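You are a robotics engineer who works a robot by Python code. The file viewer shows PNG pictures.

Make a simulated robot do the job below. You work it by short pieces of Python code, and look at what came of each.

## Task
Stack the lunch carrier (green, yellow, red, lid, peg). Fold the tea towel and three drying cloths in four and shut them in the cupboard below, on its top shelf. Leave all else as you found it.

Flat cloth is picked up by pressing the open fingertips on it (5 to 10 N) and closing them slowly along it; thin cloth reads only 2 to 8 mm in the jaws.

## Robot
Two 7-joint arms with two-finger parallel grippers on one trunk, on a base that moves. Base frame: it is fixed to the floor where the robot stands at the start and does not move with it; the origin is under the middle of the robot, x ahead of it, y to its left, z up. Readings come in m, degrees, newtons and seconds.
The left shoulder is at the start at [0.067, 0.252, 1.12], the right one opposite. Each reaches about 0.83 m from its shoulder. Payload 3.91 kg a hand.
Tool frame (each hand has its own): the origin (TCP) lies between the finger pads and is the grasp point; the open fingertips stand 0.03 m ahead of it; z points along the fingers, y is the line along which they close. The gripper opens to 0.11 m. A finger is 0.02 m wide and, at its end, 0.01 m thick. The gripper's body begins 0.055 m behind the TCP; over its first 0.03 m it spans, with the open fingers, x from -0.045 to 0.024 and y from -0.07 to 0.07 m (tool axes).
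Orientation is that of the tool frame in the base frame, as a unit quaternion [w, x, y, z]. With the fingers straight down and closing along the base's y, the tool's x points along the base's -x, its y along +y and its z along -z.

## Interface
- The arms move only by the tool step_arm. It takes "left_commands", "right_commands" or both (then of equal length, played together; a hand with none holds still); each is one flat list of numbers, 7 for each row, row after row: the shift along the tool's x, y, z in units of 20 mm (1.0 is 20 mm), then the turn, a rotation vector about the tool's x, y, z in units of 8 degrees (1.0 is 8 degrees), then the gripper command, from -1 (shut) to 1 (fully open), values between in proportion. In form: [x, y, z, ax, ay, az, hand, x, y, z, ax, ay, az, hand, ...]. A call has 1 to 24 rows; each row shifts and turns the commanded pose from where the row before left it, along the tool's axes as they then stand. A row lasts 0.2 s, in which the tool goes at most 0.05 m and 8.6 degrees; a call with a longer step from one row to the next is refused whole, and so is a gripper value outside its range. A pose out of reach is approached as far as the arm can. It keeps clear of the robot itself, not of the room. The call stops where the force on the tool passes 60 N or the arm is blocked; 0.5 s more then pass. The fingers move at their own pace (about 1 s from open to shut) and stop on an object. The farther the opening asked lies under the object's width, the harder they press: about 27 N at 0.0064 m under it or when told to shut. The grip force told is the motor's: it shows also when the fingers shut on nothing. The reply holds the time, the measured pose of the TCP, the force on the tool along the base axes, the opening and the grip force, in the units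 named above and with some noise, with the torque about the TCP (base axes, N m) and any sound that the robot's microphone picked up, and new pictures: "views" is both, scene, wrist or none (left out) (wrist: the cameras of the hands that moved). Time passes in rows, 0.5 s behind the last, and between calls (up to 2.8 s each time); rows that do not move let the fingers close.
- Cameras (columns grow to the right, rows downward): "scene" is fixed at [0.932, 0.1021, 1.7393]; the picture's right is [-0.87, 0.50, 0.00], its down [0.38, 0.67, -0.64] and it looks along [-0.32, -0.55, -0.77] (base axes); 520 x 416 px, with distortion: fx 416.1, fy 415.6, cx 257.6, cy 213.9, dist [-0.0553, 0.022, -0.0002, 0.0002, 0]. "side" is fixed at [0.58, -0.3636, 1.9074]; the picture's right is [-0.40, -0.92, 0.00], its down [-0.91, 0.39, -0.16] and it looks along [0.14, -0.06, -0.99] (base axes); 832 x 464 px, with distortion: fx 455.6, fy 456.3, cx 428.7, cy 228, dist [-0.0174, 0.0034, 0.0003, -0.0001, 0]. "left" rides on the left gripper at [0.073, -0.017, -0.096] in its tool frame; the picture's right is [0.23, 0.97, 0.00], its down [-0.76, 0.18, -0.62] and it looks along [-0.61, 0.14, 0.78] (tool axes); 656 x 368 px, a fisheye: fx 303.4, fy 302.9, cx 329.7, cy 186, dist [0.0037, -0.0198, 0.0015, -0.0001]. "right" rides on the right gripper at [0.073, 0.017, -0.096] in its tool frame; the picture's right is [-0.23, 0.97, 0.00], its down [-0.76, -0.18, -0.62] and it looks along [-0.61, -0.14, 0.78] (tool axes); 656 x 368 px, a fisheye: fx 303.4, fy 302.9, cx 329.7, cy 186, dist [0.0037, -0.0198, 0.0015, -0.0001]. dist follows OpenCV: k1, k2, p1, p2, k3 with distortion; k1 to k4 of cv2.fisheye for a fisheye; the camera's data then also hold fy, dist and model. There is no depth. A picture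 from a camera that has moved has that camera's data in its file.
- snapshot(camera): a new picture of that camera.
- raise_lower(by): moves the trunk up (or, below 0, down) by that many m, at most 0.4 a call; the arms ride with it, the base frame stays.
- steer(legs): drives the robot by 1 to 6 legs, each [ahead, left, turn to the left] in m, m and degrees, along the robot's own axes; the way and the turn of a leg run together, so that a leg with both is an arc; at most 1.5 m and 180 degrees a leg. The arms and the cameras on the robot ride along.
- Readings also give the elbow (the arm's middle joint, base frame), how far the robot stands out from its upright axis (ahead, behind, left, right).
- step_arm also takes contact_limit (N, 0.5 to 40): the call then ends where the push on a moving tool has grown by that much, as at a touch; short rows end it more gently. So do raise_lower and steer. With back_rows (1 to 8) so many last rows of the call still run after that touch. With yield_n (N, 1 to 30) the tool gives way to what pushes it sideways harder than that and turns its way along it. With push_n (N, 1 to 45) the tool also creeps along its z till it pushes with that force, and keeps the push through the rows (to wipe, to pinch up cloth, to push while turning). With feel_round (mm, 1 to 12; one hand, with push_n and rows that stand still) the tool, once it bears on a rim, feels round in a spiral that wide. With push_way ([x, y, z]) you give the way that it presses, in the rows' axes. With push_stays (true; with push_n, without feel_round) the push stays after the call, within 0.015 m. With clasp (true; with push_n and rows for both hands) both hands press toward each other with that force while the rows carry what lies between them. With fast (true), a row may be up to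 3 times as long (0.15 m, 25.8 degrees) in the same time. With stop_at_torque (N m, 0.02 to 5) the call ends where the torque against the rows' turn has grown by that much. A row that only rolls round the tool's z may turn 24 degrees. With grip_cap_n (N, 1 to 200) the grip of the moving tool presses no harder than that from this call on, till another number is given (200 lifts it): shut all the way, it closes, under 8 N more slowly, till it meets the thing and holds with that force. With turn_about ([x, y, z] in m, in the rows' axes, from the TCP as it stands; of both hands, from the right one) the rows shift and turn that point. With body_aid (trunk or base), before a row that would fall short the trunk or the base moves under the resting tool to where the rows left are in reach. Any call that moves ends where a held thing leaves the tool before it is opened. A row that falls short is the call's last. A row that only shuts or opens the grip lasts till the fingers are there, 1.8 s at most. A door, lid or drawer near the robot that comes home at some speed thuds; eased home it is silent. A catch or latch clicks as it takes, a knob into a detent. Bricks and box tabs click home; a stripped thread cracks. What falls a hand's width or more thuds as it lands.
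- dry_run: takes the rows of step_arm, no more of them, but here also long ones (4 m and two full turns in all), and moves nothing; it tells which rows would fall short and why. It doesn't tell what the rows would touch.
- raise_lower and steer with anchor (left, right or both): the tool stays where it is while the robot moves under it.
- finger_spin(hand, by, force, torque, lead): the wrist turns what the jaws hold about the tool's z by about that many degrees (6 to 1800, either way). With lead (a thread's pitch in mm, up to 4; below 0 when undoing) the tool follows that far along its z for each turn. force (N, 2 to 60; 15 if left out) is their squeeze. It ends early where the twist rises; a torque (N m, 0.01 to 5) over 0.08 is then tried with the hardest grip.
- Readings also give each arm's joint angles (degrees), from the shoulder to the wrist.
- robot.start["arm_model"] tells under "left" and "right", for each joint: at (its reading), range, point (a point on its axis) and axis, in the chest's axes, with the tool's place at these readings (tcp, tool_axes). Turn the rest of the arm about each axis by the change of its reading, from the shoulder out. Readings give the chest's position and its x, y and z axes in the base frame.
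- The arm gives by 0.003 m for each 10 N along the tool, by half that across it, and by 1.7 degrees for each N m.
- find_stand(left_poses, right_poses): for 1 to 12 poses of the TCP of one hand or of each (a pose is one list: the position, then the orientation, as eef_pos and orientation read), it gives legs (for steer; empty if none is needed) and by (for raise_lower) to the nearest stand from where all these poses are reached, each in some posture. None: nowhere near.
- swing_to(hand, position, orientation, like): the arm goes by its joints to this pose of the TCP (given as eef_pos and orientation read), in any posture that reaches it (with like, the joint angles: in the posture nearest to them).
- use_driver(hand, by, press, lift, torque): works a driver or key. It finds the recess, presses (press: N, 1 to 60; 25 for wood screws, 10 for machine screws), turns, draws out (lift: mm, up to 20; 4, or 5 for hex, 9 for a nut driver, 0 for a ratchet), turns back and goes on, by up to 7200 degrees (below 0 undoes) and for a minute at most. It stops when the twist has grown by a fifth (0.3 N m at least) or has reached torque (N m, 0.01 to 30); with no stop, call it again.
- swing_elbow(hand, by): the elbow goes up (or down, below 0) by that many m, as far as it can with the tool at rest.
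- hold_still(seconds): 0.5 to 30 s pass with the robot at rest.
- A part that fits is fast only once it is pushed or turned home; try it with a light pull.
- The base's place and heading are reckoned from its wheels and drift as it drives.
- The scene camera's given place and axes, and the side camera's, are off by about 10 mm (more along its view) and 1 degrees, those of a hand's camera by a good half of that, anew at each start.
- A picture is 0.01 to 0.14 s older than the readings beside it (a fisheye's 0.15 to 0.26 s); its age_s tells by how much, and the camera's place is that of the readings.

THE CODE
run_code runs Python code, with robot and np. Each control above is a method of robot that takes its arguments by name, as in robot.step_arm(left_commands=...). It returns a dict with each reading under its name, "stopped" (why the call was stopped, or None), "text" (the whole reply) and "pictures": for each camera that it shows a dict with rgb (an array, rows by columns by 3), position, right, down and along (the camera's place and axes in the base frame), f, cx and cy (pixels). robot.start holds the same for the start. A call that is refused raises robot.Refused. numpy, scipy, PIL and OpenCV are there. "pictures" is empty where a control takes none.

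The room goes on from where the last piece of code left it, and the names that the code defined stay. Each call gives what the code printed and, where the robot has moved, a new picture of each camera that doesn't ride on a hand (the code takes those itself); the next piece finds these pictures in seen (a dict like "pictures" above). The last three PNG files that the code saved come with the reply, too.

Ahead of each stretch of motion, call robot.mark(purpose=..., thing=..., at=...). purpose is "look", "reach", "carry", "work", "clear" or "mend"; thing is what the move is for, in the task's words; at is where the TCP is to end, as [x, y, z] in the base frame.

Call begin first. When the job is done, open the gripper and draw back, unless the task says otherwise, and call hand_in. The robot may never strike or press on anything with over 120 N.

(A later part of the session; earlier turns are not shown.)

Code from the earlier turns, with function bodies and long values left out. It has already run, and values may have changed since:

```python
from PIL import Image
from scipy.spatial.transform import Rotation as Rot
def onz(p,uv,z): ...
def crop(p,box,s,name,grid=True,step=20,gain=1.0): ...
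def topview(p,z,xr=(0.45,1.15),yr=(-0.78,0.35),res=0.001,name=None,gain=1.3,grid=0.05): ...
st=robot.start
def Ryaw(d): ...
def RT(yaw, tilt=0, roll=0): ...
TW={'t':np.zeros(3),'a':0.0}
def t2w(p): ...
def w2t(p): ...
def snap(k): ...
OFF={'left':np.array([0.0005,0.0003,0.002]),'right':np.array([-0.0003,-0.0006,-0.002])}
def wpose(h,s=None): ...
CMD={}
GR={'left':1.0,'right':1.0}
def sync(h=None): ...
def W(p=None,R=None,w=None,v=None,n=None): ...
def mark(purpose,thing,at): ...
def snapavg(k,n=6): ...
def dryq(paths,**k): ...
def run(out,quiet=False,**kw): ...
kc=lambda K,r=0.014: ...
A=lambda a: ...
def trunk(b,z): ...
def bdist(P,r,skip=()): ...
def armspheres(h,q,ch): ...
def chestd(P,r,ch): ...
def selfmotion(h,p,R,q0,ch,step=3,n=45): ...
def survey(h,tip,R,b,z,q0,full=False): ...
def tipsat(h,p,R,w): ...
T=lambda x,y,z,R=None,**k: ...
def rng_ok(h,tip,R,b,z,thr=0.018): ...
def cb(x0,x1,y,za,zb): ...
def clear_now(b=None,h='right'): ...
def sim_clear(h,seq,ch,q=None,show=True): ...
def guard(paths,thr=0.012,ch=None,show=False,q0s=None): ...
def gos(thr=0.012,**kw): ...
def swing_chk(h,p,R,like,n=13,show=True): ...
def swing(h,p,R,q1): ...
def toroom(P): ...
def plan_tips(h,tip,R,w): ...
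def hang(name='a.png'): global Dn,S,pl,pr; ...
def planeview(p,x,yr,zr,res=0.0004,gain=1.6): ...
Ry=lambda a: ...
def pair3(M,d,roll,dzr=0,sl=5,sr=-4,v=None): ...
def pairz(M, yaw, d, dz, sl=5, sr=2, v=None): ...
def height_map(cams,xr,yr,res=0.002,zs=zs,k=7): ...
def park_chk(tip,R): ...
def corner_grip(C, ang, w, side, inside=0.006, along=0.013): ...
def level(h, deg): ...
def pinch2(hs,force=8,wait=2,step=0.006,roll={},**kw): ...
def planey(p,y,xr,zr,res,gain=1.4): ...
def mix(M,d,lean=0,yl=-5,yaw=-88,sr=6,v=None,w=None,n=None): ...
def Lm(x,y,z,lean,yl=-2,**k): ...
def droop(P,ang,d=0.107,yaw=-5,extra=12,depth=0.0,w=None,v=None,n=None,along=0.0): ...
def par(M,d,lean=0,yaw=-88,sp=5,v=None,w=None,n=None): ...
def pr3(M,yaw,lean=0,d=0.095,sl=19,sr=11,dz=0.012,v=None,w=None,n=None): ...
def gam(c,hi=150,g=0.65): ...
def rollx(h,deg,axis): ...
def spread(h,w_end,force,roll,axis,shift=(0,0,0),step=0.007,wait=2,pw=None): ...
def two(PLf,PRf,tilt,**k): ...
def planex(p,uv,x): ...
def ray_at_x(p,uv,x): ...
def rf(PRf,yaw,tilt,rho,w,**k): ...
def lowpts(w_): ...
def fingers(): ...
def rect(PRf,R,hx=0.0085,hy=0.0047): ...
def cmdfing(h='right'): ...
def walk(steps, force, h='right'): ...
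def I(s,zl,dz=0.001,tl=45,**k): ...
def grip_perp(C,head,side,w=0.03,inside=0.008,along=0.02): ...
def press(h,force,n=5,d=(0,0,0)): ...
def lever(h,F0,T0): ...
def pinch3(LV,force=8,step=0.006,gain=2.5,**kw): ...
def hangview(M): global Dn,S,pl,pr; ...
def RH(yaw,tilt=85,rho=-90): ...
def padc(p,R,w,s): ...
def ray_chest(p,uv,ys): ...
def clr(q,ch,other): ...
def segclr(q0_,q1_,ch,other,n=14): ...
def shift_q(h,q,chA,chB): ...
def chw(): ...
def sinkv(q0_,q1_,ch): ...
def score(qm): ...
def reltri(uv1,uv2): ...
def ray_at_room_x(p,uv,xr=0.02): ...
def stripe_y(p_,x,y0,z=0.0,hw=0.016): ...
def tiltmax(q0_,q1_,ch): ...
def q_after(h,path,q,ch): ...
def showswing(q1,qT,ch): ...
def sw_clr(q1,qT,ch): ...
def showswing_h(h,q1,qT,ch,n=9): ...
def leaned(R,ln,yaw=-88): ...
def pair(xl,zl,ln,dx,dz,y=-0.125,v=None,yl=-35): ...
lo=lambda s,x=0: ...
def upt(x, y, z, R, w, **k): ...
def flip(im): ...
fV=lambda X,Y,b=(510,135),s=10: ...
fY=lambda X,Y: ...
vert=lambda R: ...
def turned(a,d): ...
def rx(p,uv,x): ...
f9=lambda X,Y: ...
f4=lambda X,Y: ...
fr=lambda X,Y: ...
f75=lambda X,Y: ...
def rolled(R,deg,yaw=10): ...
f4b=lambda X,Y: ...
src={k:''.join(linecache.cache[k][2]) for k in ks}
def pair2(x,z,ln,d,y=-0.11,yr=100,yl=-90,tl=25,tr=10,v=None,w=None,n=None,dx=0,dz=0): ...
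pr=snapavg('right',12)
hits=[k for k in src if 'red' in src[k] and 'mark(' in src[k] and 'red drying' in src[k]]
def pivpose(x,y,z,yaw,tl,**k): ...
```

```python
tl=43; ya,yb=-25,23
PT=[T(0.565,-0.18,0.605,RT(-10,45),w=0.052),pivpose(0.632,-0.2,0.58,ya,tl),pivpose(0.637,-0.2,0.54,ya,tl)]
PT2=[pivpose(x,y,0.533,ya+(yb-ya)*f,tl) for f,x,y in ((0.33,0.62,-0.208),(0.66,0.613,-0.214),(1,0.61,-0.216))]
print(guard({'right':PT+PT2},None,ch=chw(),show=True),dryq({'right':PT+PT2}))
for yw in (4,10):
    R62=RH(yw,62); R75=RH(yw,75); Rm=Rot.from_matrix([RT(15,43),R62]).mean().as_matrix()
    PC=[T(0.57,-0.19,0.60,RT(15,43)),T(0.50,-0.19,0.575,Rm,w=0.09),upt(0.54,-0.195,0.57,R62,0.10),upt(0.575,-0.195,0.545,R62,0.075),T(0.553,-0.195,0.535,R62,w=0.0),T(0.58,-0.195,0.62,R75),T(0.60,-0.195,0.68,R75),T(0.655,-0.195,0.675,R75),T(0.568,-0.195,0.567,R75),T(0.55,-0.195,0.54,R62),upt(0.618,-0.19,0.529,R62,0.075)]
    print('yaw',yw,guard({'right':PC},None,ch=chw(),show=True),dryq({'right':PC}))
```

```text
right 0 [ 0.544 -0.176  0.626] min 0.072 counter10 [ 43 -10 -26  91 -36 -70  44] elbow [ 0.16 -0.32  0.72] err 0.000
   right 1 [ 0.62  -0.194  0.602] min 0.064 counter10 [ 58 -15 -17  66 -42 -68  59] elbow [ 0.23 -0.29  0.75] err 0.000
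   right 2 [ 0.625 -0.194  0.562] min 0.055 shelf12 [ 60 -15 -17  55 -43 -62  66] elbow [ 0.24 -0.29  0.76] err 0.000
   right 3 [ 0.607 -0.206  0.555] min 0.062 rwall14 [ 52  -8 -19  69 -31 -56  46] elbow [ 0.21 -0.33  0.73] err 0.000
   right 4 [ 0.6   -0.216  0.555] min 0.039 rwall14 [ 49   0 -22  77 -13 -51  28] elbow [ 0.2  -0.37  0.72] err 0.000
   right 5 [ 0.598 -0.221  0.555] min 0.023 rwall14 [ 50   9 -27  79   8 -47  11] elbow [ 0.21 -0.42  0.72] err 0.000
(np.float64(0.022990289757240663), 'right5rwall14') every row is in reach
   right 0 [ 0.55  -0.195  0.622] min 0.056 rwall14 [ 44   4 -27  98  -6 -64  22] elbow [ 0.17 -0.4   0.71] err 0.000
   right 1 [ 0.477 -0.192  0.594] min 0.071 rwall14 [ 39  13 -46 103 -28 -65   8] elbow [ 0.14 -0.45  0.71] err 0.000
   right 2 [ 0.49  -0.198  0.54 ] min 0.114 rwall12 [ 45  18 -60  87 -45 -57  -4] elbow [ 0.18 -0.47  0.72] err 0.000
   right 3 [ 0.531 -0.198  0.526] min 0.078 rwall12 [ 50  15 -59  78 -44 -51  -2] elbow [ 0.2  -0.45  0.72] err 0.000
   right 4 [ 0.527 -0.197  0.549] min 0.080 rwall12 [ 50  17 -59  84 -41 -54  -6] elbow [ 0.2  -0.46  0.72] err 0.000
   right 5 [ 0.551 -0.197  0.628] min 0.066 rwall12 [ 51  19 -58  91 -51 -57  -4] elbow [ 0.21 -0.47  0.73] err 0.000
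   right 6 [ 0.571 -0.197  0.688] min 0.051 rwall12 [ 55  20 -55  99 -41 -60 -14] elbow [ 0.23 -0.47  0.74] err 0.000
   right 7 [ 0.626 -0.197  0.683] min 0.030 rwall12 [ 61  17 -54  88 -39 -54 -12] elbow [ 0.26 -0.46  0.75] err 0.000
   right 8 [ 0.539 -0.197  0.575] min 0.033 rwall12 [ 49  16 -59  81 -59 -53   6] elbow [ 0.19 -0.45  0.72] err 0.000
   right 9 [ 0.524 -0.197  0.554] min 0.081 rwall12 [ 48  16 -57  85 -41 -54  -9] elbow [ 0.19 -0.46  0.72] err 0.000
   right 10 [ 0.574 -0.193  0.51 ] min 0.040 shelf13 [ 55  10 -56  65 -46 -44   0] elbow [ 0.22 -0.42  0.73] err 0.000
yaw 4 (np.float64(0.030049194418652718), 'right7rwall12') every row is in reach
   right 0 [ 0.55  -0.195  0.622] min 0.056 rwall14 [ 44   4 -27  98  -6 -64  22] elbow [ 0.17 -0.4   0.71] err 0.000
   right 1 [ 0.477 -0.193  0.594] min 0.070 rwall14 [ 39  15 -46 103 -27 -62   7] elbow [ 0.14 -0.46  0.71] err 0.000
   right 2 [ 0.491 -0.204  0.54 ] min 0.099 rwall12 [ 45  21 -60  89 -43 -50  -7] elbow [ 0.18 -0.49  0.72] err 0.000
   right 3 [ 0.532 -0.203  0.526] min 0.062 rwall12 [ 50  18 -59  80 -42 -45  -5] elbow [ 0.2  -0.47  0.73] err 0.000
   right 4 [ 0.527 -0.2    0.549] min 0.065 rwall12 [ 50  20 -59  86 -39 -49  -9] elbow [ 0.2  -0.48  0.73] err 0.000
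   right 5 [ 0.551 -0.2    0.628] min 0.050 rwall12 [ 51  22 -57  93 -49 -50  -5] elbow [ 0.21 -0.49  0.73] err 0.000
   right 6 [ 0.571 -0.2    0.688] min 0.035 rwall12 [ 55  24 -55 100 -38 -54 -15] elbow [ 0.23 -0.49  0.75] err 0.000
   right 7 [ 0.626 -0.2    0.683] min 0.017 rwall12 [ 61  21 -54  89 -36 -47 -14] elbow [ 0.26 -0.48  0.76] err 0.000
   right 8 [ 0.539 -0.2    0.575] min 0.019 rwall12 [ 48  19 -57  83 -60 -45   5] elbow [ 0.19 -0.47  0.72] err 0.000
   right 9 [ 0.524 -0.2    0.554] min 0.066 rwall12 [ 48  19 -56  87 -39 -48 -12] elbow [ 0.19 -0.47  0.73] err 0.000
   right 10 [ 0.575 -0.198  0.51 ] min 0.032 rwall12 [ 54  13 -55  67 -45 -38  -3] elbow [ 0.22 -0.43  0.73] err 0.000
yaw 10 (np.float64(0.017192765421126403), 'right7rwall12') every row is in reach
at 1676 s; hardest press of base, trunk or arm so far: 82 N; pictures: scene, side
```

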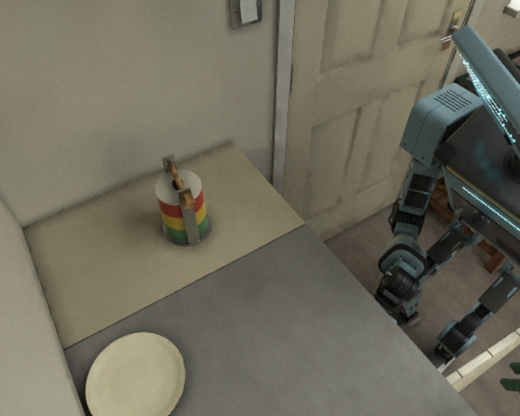

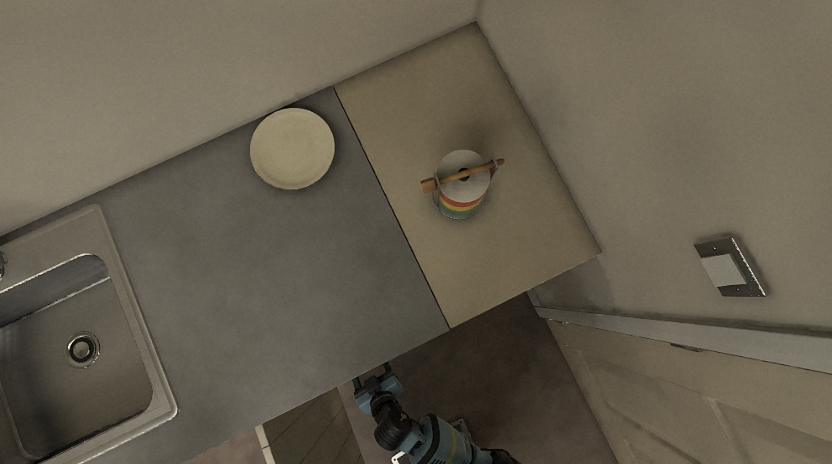

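```python
tl=43; ya,yb=-27,21
PT=[T(0.565,-0.18,0.605,RT(-10,45),w=0.052),pivpose(0.632,-0.2,0.582,ya,tl)]
mark('mend','red drying cloth (side tucked under)',pivpose(0.637,-0.2,0.535,ya,tl)['p'])
r=gos(right=PT,v=0.15)
pb=snapavg('right',8)
Image.fromarray(flip(gam(crop(pb,(140,0,560,220),4.5,None,step=1000),hi=220,g=0.85))).save('a.png')
topview(pb,0.53,(0.53,0.80),(-0.34,-0.06),0.0003,'b.png',gain=1.4);
```

```text
clearance 0.063 right1counter10
right pos [ 0.6214 -0.1944  0.6017] z [ 0.6  -0.31 -0.73] y [ 0.46  0.89 -0.  ] w 0.0524 gf 0.1 F [-0.7, -2.5, -2.7] T [0.15, -0.28, 0.26] q [ 60 -13 -21  64 -39 -72  64] elbow [0.2411, -0.2758, 0.7571]
  > right joints allow a turn about the tool's z of: [20.0, -300.0]
  > hardest press of base, trunk or arm so far: 82 N
  > stops so far: 2
at 1678 s; hardest press of base, trunk or arm so far: 82 N; pictures: scene, side, a.png, b.png
```

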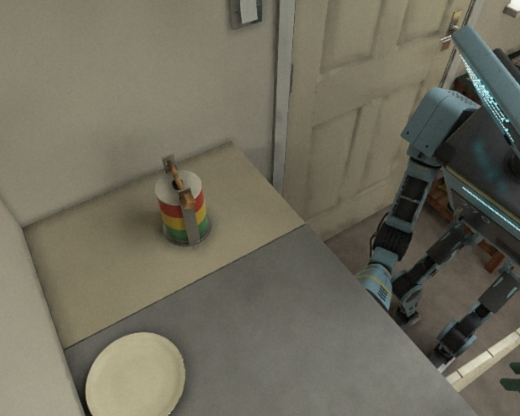

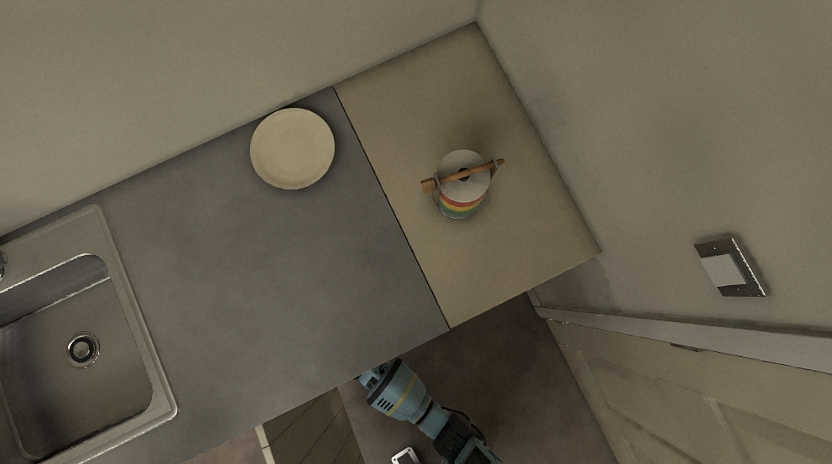

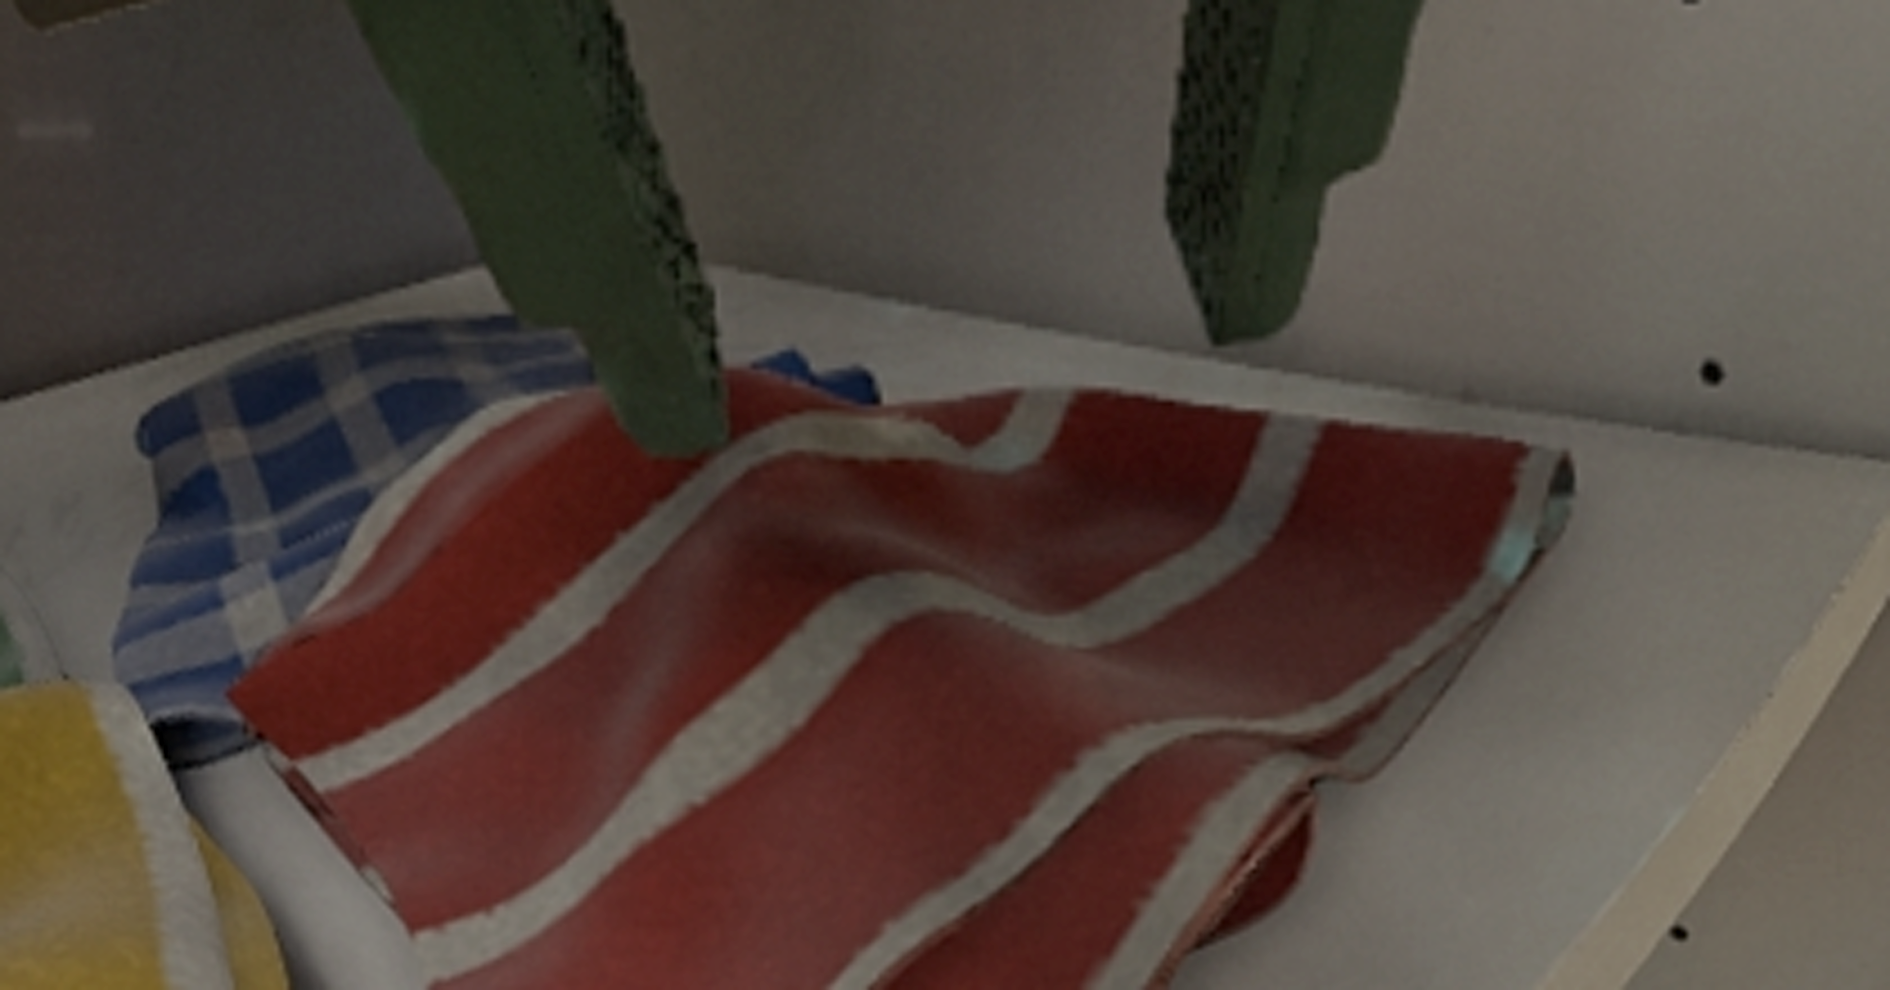

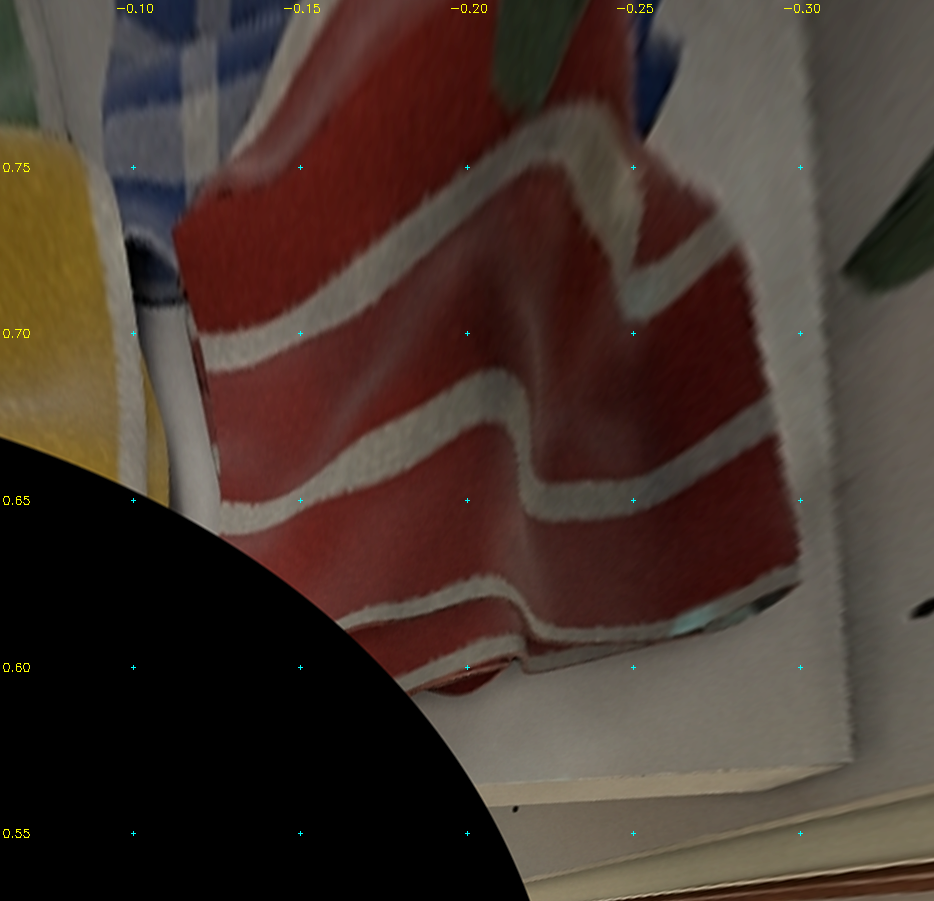

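```python
tl=43; ya,yb=-27,18
r=gos(right=[pivpose(0.642,-0.198,0.558,ya,tl),pivpose(0.642,-0.198,0.541,ya,tl,v=0.06)],v=0.08)
F0=np.array(st['right_ft_force']); T0=np.array(st['right_torque'])
p,R=CMD['right']; g=GR['right']
r=run({'right':[(p,R,g)]*7},push_n=5,push_way=vert(R),push_stays=True)
lv=lever('right',F0,T0)
pa=snap('right')
Image.fromarray(flip(gam(crop(pa,(100,0,600,220),3.5,None,step=1000),hi=200,g=0.8))).save('a.png')
```

```text
clearance 0.052 right1shelf12
right pos [ 0.6308 -0.193   0.5611] z [ 0.61 -0.31 -0.73] y [ 0.45  0.89 -0.  ] w 0.0524 gf 0.0 F [-0.6, -2.6, -1.8] T [0.16, -0.29, 0.25] q [ 63 -13 -21  51 -41 -64  70] elbow [0.256, -0.2719, 0.7681]
  > right joints allow a turn about the tool's z of: [40.0, -290.0]
  > hardest press of base, trunk or arm so far: 82 N
  > stops so far: 2
right pos [ 0.6314 -0.1923  0.5587] z [ 0.61 -0.31 -0.73] y [0.45 0.89 0.  ] w 0.0519 gf 0.1 F [-1.1, -3.8, 4.4] T [0.23, -0.44, 0.24] q [ 64 -14 -21  50 -41 -63  71] elbow [0.2571, -0.2721, 0.7689]
  > left_mean force: [0.36, -1.36, -0.32]
  > right_mean force: [-1.08, -3.48, 3.31]
  > right joints allow a turn about the tool's z of: [40.0, -280.0]
  > hardest press of base, trunk or arm so far: 82 N
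  > stops so far: 2
right dF [-0.5 -1.2  6.2] dT [ 0.07 -0.15 -0.01] lever along +y 0.0264 of 0.0310 tip z 0.5369
at 1681 s; hardest press of base, trunk or arm so far: 82 N; pictures: scene, side, a.png
```

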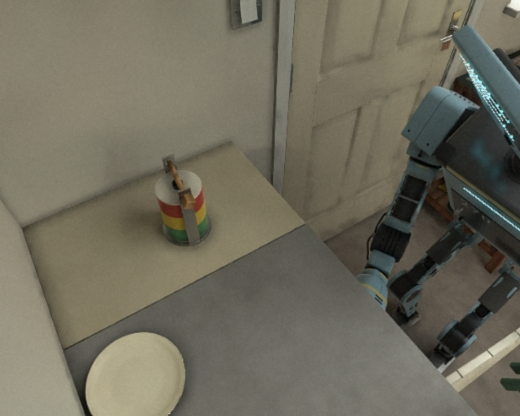

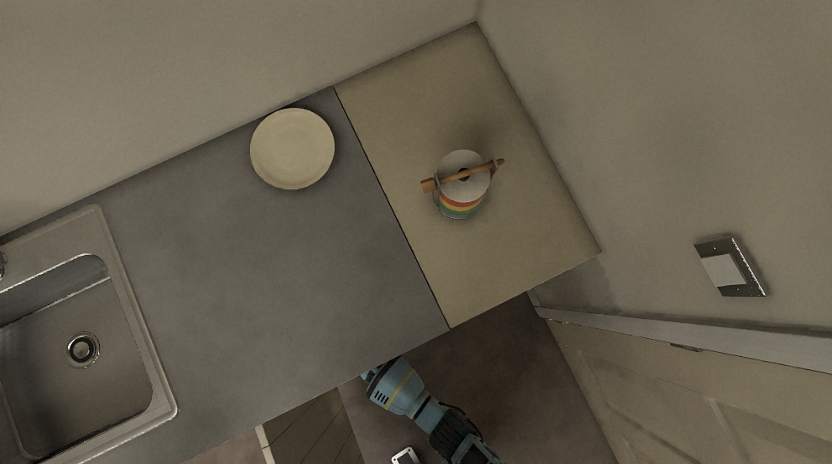

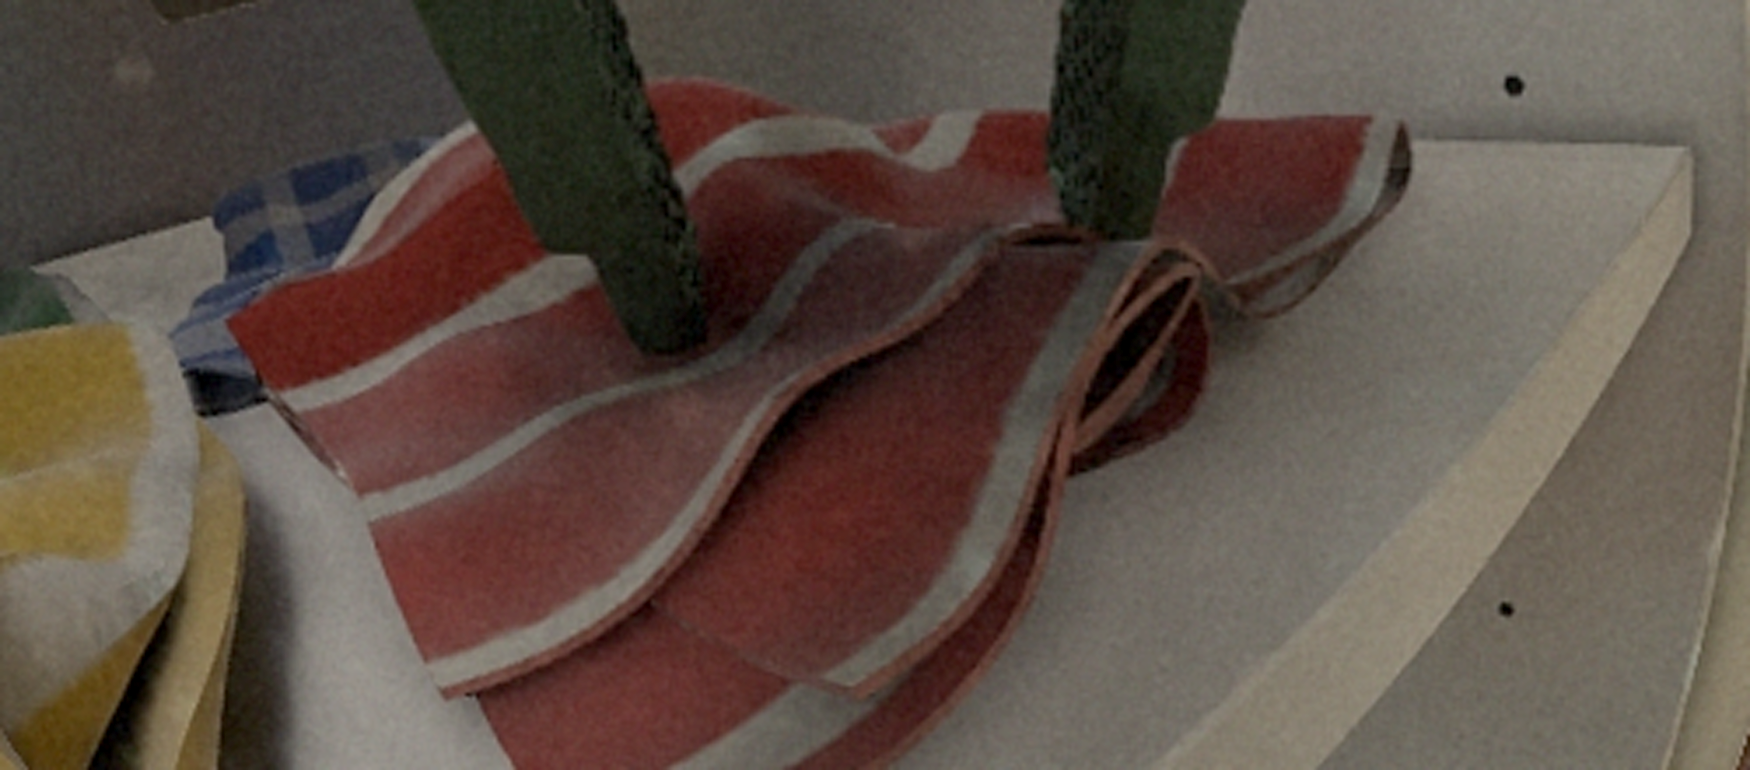

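```python
for nm,(X,Y) in (('c1',(445,695)),('c2',(860,695)),('l3 edge',(790,768)),('l3 hem',(512,768)),('curl',(1205,340)),('curl end',(1070,472)),('FR',(1410,150)),('BL',(230,320))):
    uv=np.array([600-X/3.5,220-Y/3.5]); print(nm,[onz(pa,uv,z).round(3) for z in (0.526,0.532)])
print(pa['position'])
```

```text
c1 [array([ 0.608, -0.126,  0.526]), array([ 0.599, -0.126,  0.532])]
c2 [array([ 0.585, -0.154,  0.526]), array([ 0.578, -0.151,  0.532])]
l3 edge [array([ 0.582, -0.146,  0.526]), array([ 0.575, -0.144,  0.532])]
l3 hem [array([ 0.595, -0.128,  0.526]), array([ 0.587, -0.128,  0.532])]
curl [array([ 0.608, -0.22 ,  0.526]), array([ 0.599, -0.209,  0.532])]
curl end [array([ 0.599, -0.187,  0.526]), array([ 0.59 , -0.181,  0.532])]
FR [array([ 0.629, -0.311,  0.526]), array([ 0.617, -0.29 ,  0.532])]
BL [array([ 0.8  , -0.102,  0.526]), array([ 0.768, -0.105,  0.532])]
[ 0.5255 -0.1281  0.5778]
at 1681 s; hardest press of base, trunk or arm so far: 82 N; pictures: none, as the robot has not moved
```

```python
p1_,R1_,g=rollx('right',1.8,lv[1])
r=run({'right':[(*CMD['right'],g)]+[(p1_,R1_,g)]*4},push_n=6,push_way=vert(R1_),push_stays=True)
lv=lever('right',F0,T0)
p0_,R0_=CMD['right']; R0_=R1_
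piv=w2t(np.array([0.642,-0.198,p0_[2]])-OFF['right']); piv[2]=p0_[2]
def turned(a,d):
    Q=Ryaw(a); return (piv+Q@(p0_-piv)+Ryaw(-TW['a'])@np.array(d,float),Q@R0_,g)
ks=np.linspace(0,1,11)[1:]
L=[(p0_,R0_,g)]+[turned(45*np.interp(k,[0,0.2,1],[0,0.08,1]),(np.interp(k,[0,0.35,1],[0,-0.022,-0.032]),np.interp(k,[0,0.4,1],[0,-0.008,-0.019]),0)) for k in ks]
print(guard({'right':[W(t2w(e[0]),Ryaw(TW['a'])@e[1]) for e in L[2::4]]},0.015,ch=chw(),show=True))
```

```text
right pos [ 0.6307 -0.1927  0.5577] z [ 0.62 -0.29 -0.73] y [0.45 0.89 0.03] w 0.0519 gf 0.1 F [-0.8, -4.2, 5.3] T [0.24, -0.48, 0.21] q [ 63 -13 -21  52 -41 -62  72] elbow [0.2531, -0.2749, 0.765]
  > left_mean force: [0.35, -1.36, -0.34]
  > right_mean force: [-0.83, -4.25, 5.32]
  > right joints allow a turn about the tool's z of: [40.0, -290.0]
  > hardest press of base, trunk or arm so far: 82 N
  > stops so far: 2
right dF [-0.2 -1.6  7.1] dT [ 0.08 -0.19 -0.04] lever along +y 0.0277 of 0.0310 tip z 0.5359
   right 0 [ 0.618 -0.197  0.557] min 0.052 shelf12 [ 58 -11 -22  59 -39 -61  67] elbow [ 0.24 -0.31  0.75] err 0.000
   right 1 [ 0.604 -0.209  0.557] min 0.051 rwall14 [ 51  -2 -24  74 -21 -54  43] elbow [ 0.21 -0.36  0.72] err 0.000
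   right 2 [ 0.599 -0.221  0.557] min 0.024 rwall14 [ 51  10 -30  79   5 -48  20] elbow [ 0.21 -0.43  0.73] err 0.000
(np.float64(0.023974191099473387), 'right2rwall14')
at 1682 s; hardest press of base, trunk or arm so far: 82 N; pictures: scene, side
```

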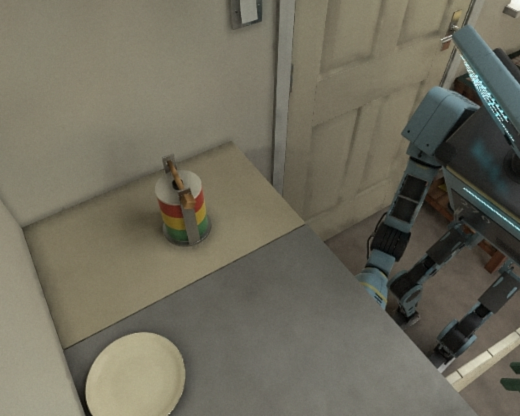

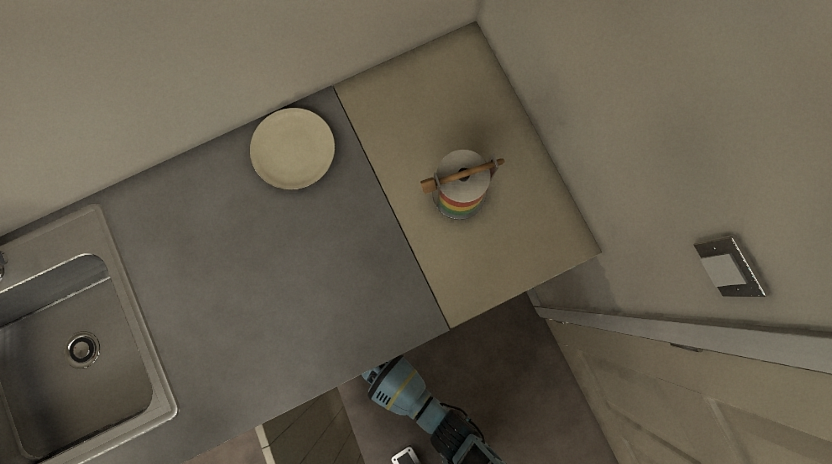

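```python
CMD['right']=(CMD['right'][0],R1_)
p1_,R1_,g=rollx('right',2.8,lv[1])
r=run({'right':[(*CMD['right'],g)]+[(p1_,R1_,g)]*5},push_n=6,push_way=vert(R1_),push_stays=True)
lv=lever('right',F0,T0)
if lv[0]<0.022:
    p0_=CMD['right'][0]; R0_=R1_; CMD['right']=(p0_,R0_)
    piv=w2t(np.array([0.642,-0.198,p0_[2]])-OFF['right']); piv[2]=p0_[2]
    L=[(p0_,R0_,g)]+[turned(45*np.interp(k,[0,0.2,1],[0,0.08,1]),(np.interp(k,[0,0.35,1],[0,-0.022,-0.032]),np.interp(k,[0,0.4,1],[0,-0.008,-0.019]),0)) for k in ks]
    r=run({'right':L},push_n=6,push_way=vert(R0_),push_stays=True)
    lever('right',F0,T0)
pa=snapavg('right',4)
Image.fromarray(flip(gam(crop(pa,(60,0,656,240),3,None,step=1000),hi=200,g=0.8))).save('a.png')
```

```text
right pos [ 0.6303 -0.1937  0.5572] z [ 0.64 -0.26 -0.73] y [0.45 0.89 0.07] w 0.0521 gf 0.1 F [-1.0, -2.9, 6.1] T [0.02, -0.38, 0.24] q [ 61 -12 -21  54 -40 -61  72] elbow [0.247, -0.2791, 0.76]
  > left_mean force: [0.35, -1.35, -0.36]
  > right_mean force: [-1.21, -2.95, 5.52]
  > right joints allow a turn about the tool's z of: [40.0, -300.0]
  > hardest press of base, trunk or arm so far: 82 N
  > stops so far: 2
right dF [-0.4 -0.3  7.9] dT [-0.14 -0.09 -0.01] lever along +y -0.0091 of 0.0311 tip z 0.5354
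right pos [ 0.599  -0.2218  0.5581] z [ 0.63  0.27 -0.73] y [-0.3   0.95  0.08] w 0.0519 gf 0.0 F [-2.1, -0.2, 7.1] T [0.1, -0.66, 0.04] q [ 52  11 -30  79   8 -47  21] elbow [0.214, -0.414, 0.727]
  > right joints allow a turn about the tool's z of: [90.0, -310.0]
  > hardest press of base, trunk or arm so far: 82 N
  > stops so far: 2
right dF [-1.5  2.4  8.9] dT [-0.06 -0.37 -0.21] lever along +y -0.0270 of 0.0310 tip z 0.5363
at 1685 s; hardest press of base, trunk or arm so far: 82 N; pictures: scene, side, a.png
```

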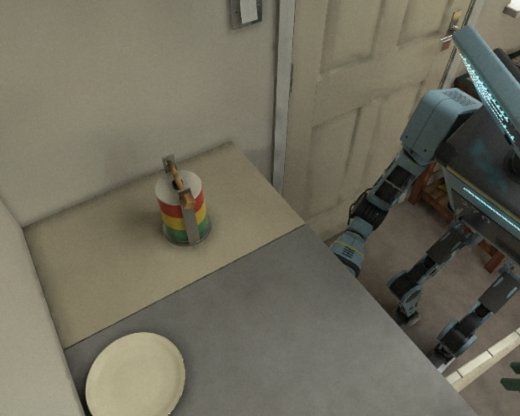

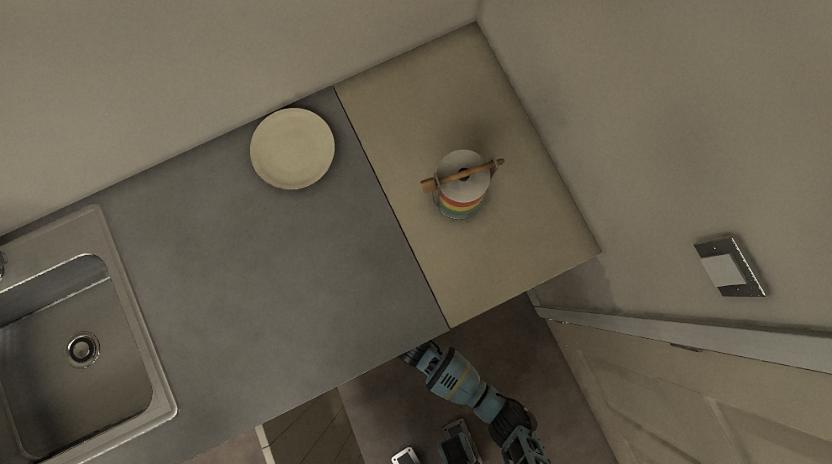

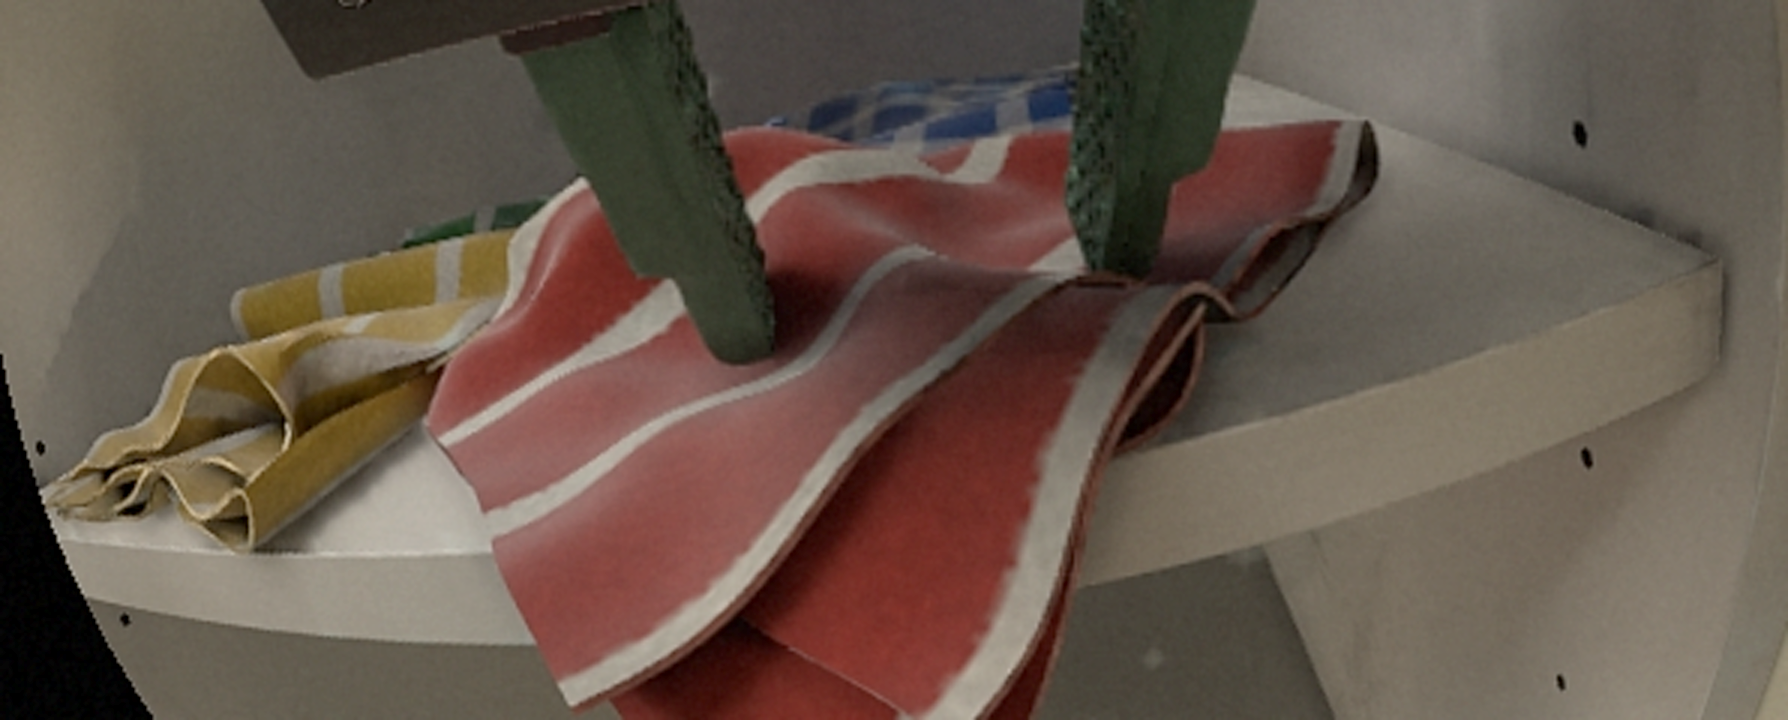

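```python
sync(); p,R=wpose('right'); tip=p+0.03*R[:,2]
ya=-25
P_=[T(tip[0],tip[1],0.565,R,v=0.08),pivpose(0.616,-0.205,0.572,-5,tl),pivpose(0.618,-0.2,0.562,ya,tl),pivpose(0.618,-0.2,0.541,ya,tl,v=0.06)]
r=gos(right=P_,v=0.12)
F0=np.array(st['right_ft_force']); T0=np.array(st['right_torque'])
p,R=CMD['right']; g=GR['right']
r=run({'right':[(p,R,g)]*6},push_n=5,push_way=vert(R),push_stays=True)
lv=lever('right',F0,T0)
pa=snapavg('right',3)
Image.fromarray(flip(gam(crop(pa,(60,0,656,240),3,None,step=1000),hi=200,g=0.8))).save('a.png')
```

```text
clearance 0.020 right0rwall14
right pos [ 0.6055 -0.1948  0.5606] z [ 0.62 -0.29 -0.73] y [ 0.42  0.91 -0.  ] w 0.0521 gf 0.1 F [-1.0, -3.0, 2.0] T [0.2, -0.36, 0.25] q [ 57 -12 -23  61 -40 -66  67] elbow [0.2289, -0.2852, 0.7481]
  > right joints allow a turn about the tool's z of: [40.0, -300.0]
  > hardest press of base, trunk or arm so far: 82 N
  > stops so far: 2
right pos [ 0.6057 -0.1945  0.5599] z [ 0.62 -0.29 -0.73] y [0.42 0.91 0.  ] w 0.0521 gf 0.1 F [-1.1, -3.5, 4.5] T [0.24, -0.45, 0.26] q [ 57 -12 -23  61 -40 -66  67] elbow [0.2289, -0.2852, 0.7481]
  > left_mean force: [0.56, -1.26, -0.45]
  > right_mean force: [-1.66, -3.22, 4.07]
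  > right joints allow a turn about the tool's z of: [30.0, -300.0]
  > hardest press of base, trunk or arm so far: 82 N
  > stops so far: 2
right dF [-0.1 -0.5  2.5] dT [ 0.04 -0.09  0.01] lever along +y 0.0348 of 0.0311 tip z 0.5380
at 1689 s; hardest press of base, trunk or arm so far: 82 N; pictures: scene, side, a.png
```

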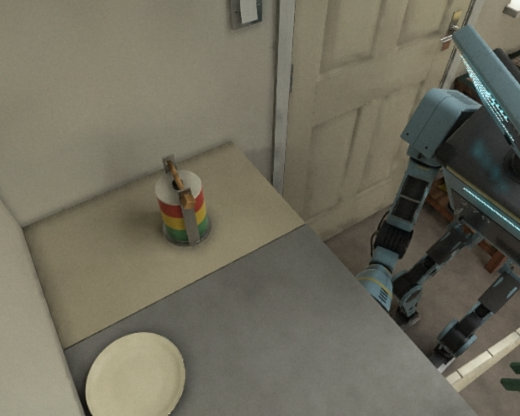

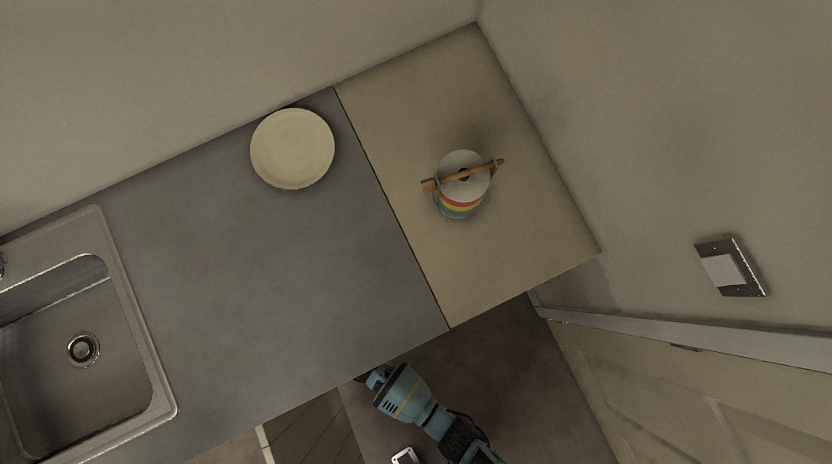

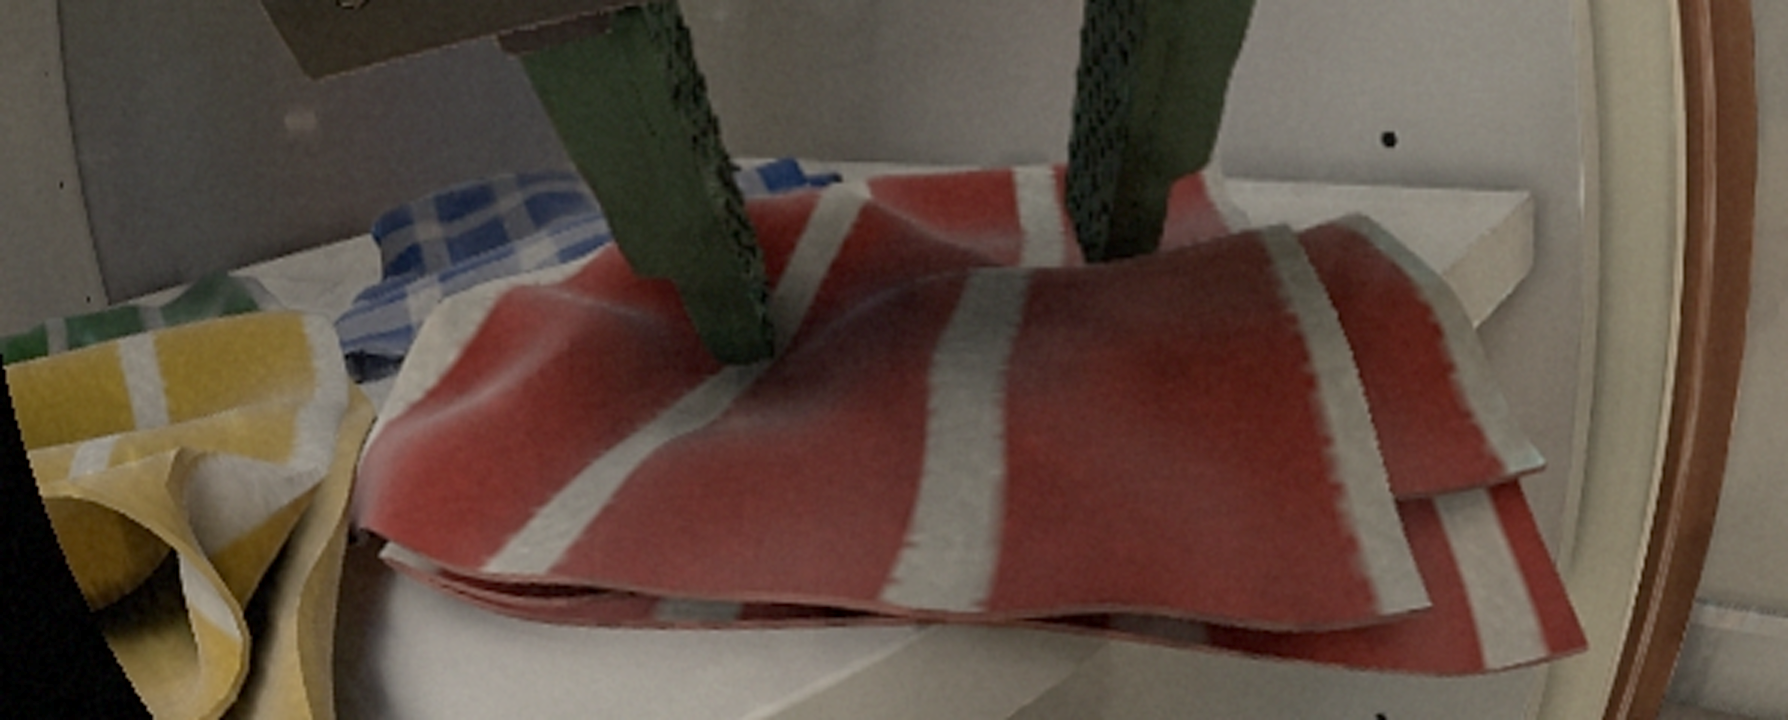

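```python
F0=np.array([-0.6,-2.6,-1.8]); T0=np.array([0.16,-0.29,0.25])
p1_,R1_,g=rollx('right',4.0,lv[1])
r=run({'right':[(*CMD['right'],g)]+[(p1_,R1_,g)]*6},push_n=6,push_way=vert(R1_),push_stays=True)
lv=lever('right',F0,T0)
if abs(lv[0])<0.023:
    p0_=CMD['right'][0]; R0_=R1_; CMD['right']=(p0_,R0_)
    piv=w2t(np.array([0.61,-0.217,p0_[2]])-OFF['right']); piv[2]=p0_[2]
    L=[(p0_,R0_,g)]+[turned(43*k,(-0.007*k,0.004*k-0.004*np.sin(np.pi*k),0)) for k in ks]
    print(guard({'right':[W(t2w(e[0]),Ryaw(TW['a'])@e[1]) for e in L[2::4]]},0.015,ch=chw(),show=True))
    r=run({'right':L},push_n=6,push_way=vert(R0_),push_stays=True)
    lever('right',F0,T0)
pa=snapavg('right',4)
Image.fromarray(flip(gam(crop(pa,(60,0,656,240),3,None,step=1000),hi=200,g=0.8))).save('a.png')
```

```text
right pos [ 0.6056 -0.196   0.5581] z [ 0.64 -0.24 -0.73] y [0.42 0.9  0.06] w 0.0521 gf 0.0 F [-2.0, -3.1, 5.6] T [0.21, -0.42, 0.27] q [ 56 -11 -23  63 -38 -63  68] elbow [0.2222, -0.2911, 0.7432]
  > left_mean force: [0.58, -1.25, -0.45]
  > right_mean force: [-1.57, -3.06, 4.76]
  > right joints allow a turn about the tool's z of: [30.0, -310.0]
  > hardest press of base, trunk or arm so far: 82 N
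  > stops so far: 2
right dF [-1.4 -0.5  7.4] dT [ 0.05 -0.13  0.02] lever along +y 0.0172 of 0.0311 tip z 0.5362
   right 0 [ 0.601 -0.198  0.557] min 0.070 shelf14 [ 53  -7 -24  69 -32 -59  59] elbow [ 0.21 -0.33  0.73] err 0.000
   right 1 [ 0.593 -0.201  0.557] min 0.054 rwall14 [ 50   1 -27  77 -15 -53  41] elbow [ 0.2  -0.37  0.72] err 0.000
   right 2 [ 0.586 -0.2    0.557] min 0.043 rwall14 [ 51   9 -32  80   4 -48  24] elbow [ 0.21 -0.42  0.72] err 0.000
(np.float64(0.04291431244797655), 'right2rwall14')
right pos [ 0.5862 -0.2019  0.5582] z [ 0.63  0.25 -0.73] y [-0.31  0.95  0.06] w 0.0524 gf 0.5 F [-1.9, -2.9, 5.8] T [0.08, -0.59, 0.0] q [ 51   9 -32  80   4 -49  24] elbow [0.2091, -0.4032, 0.7241]
  > right joints allow a turn about the tool's z of: [80.0, -310.0]
  > hardest press of base, trunk or arm so far: 82 N
  > stops so far: 2
right dF [-1.3 -0.3  7.6] dT [-0.08 -0.3  -0.25] lever along +y -0.0225 of 0.0312 tip z 0.5362
at 1693 s; hardest press of base, trunk or arm so far: 82 N; pictures: scene, side, a.png
```

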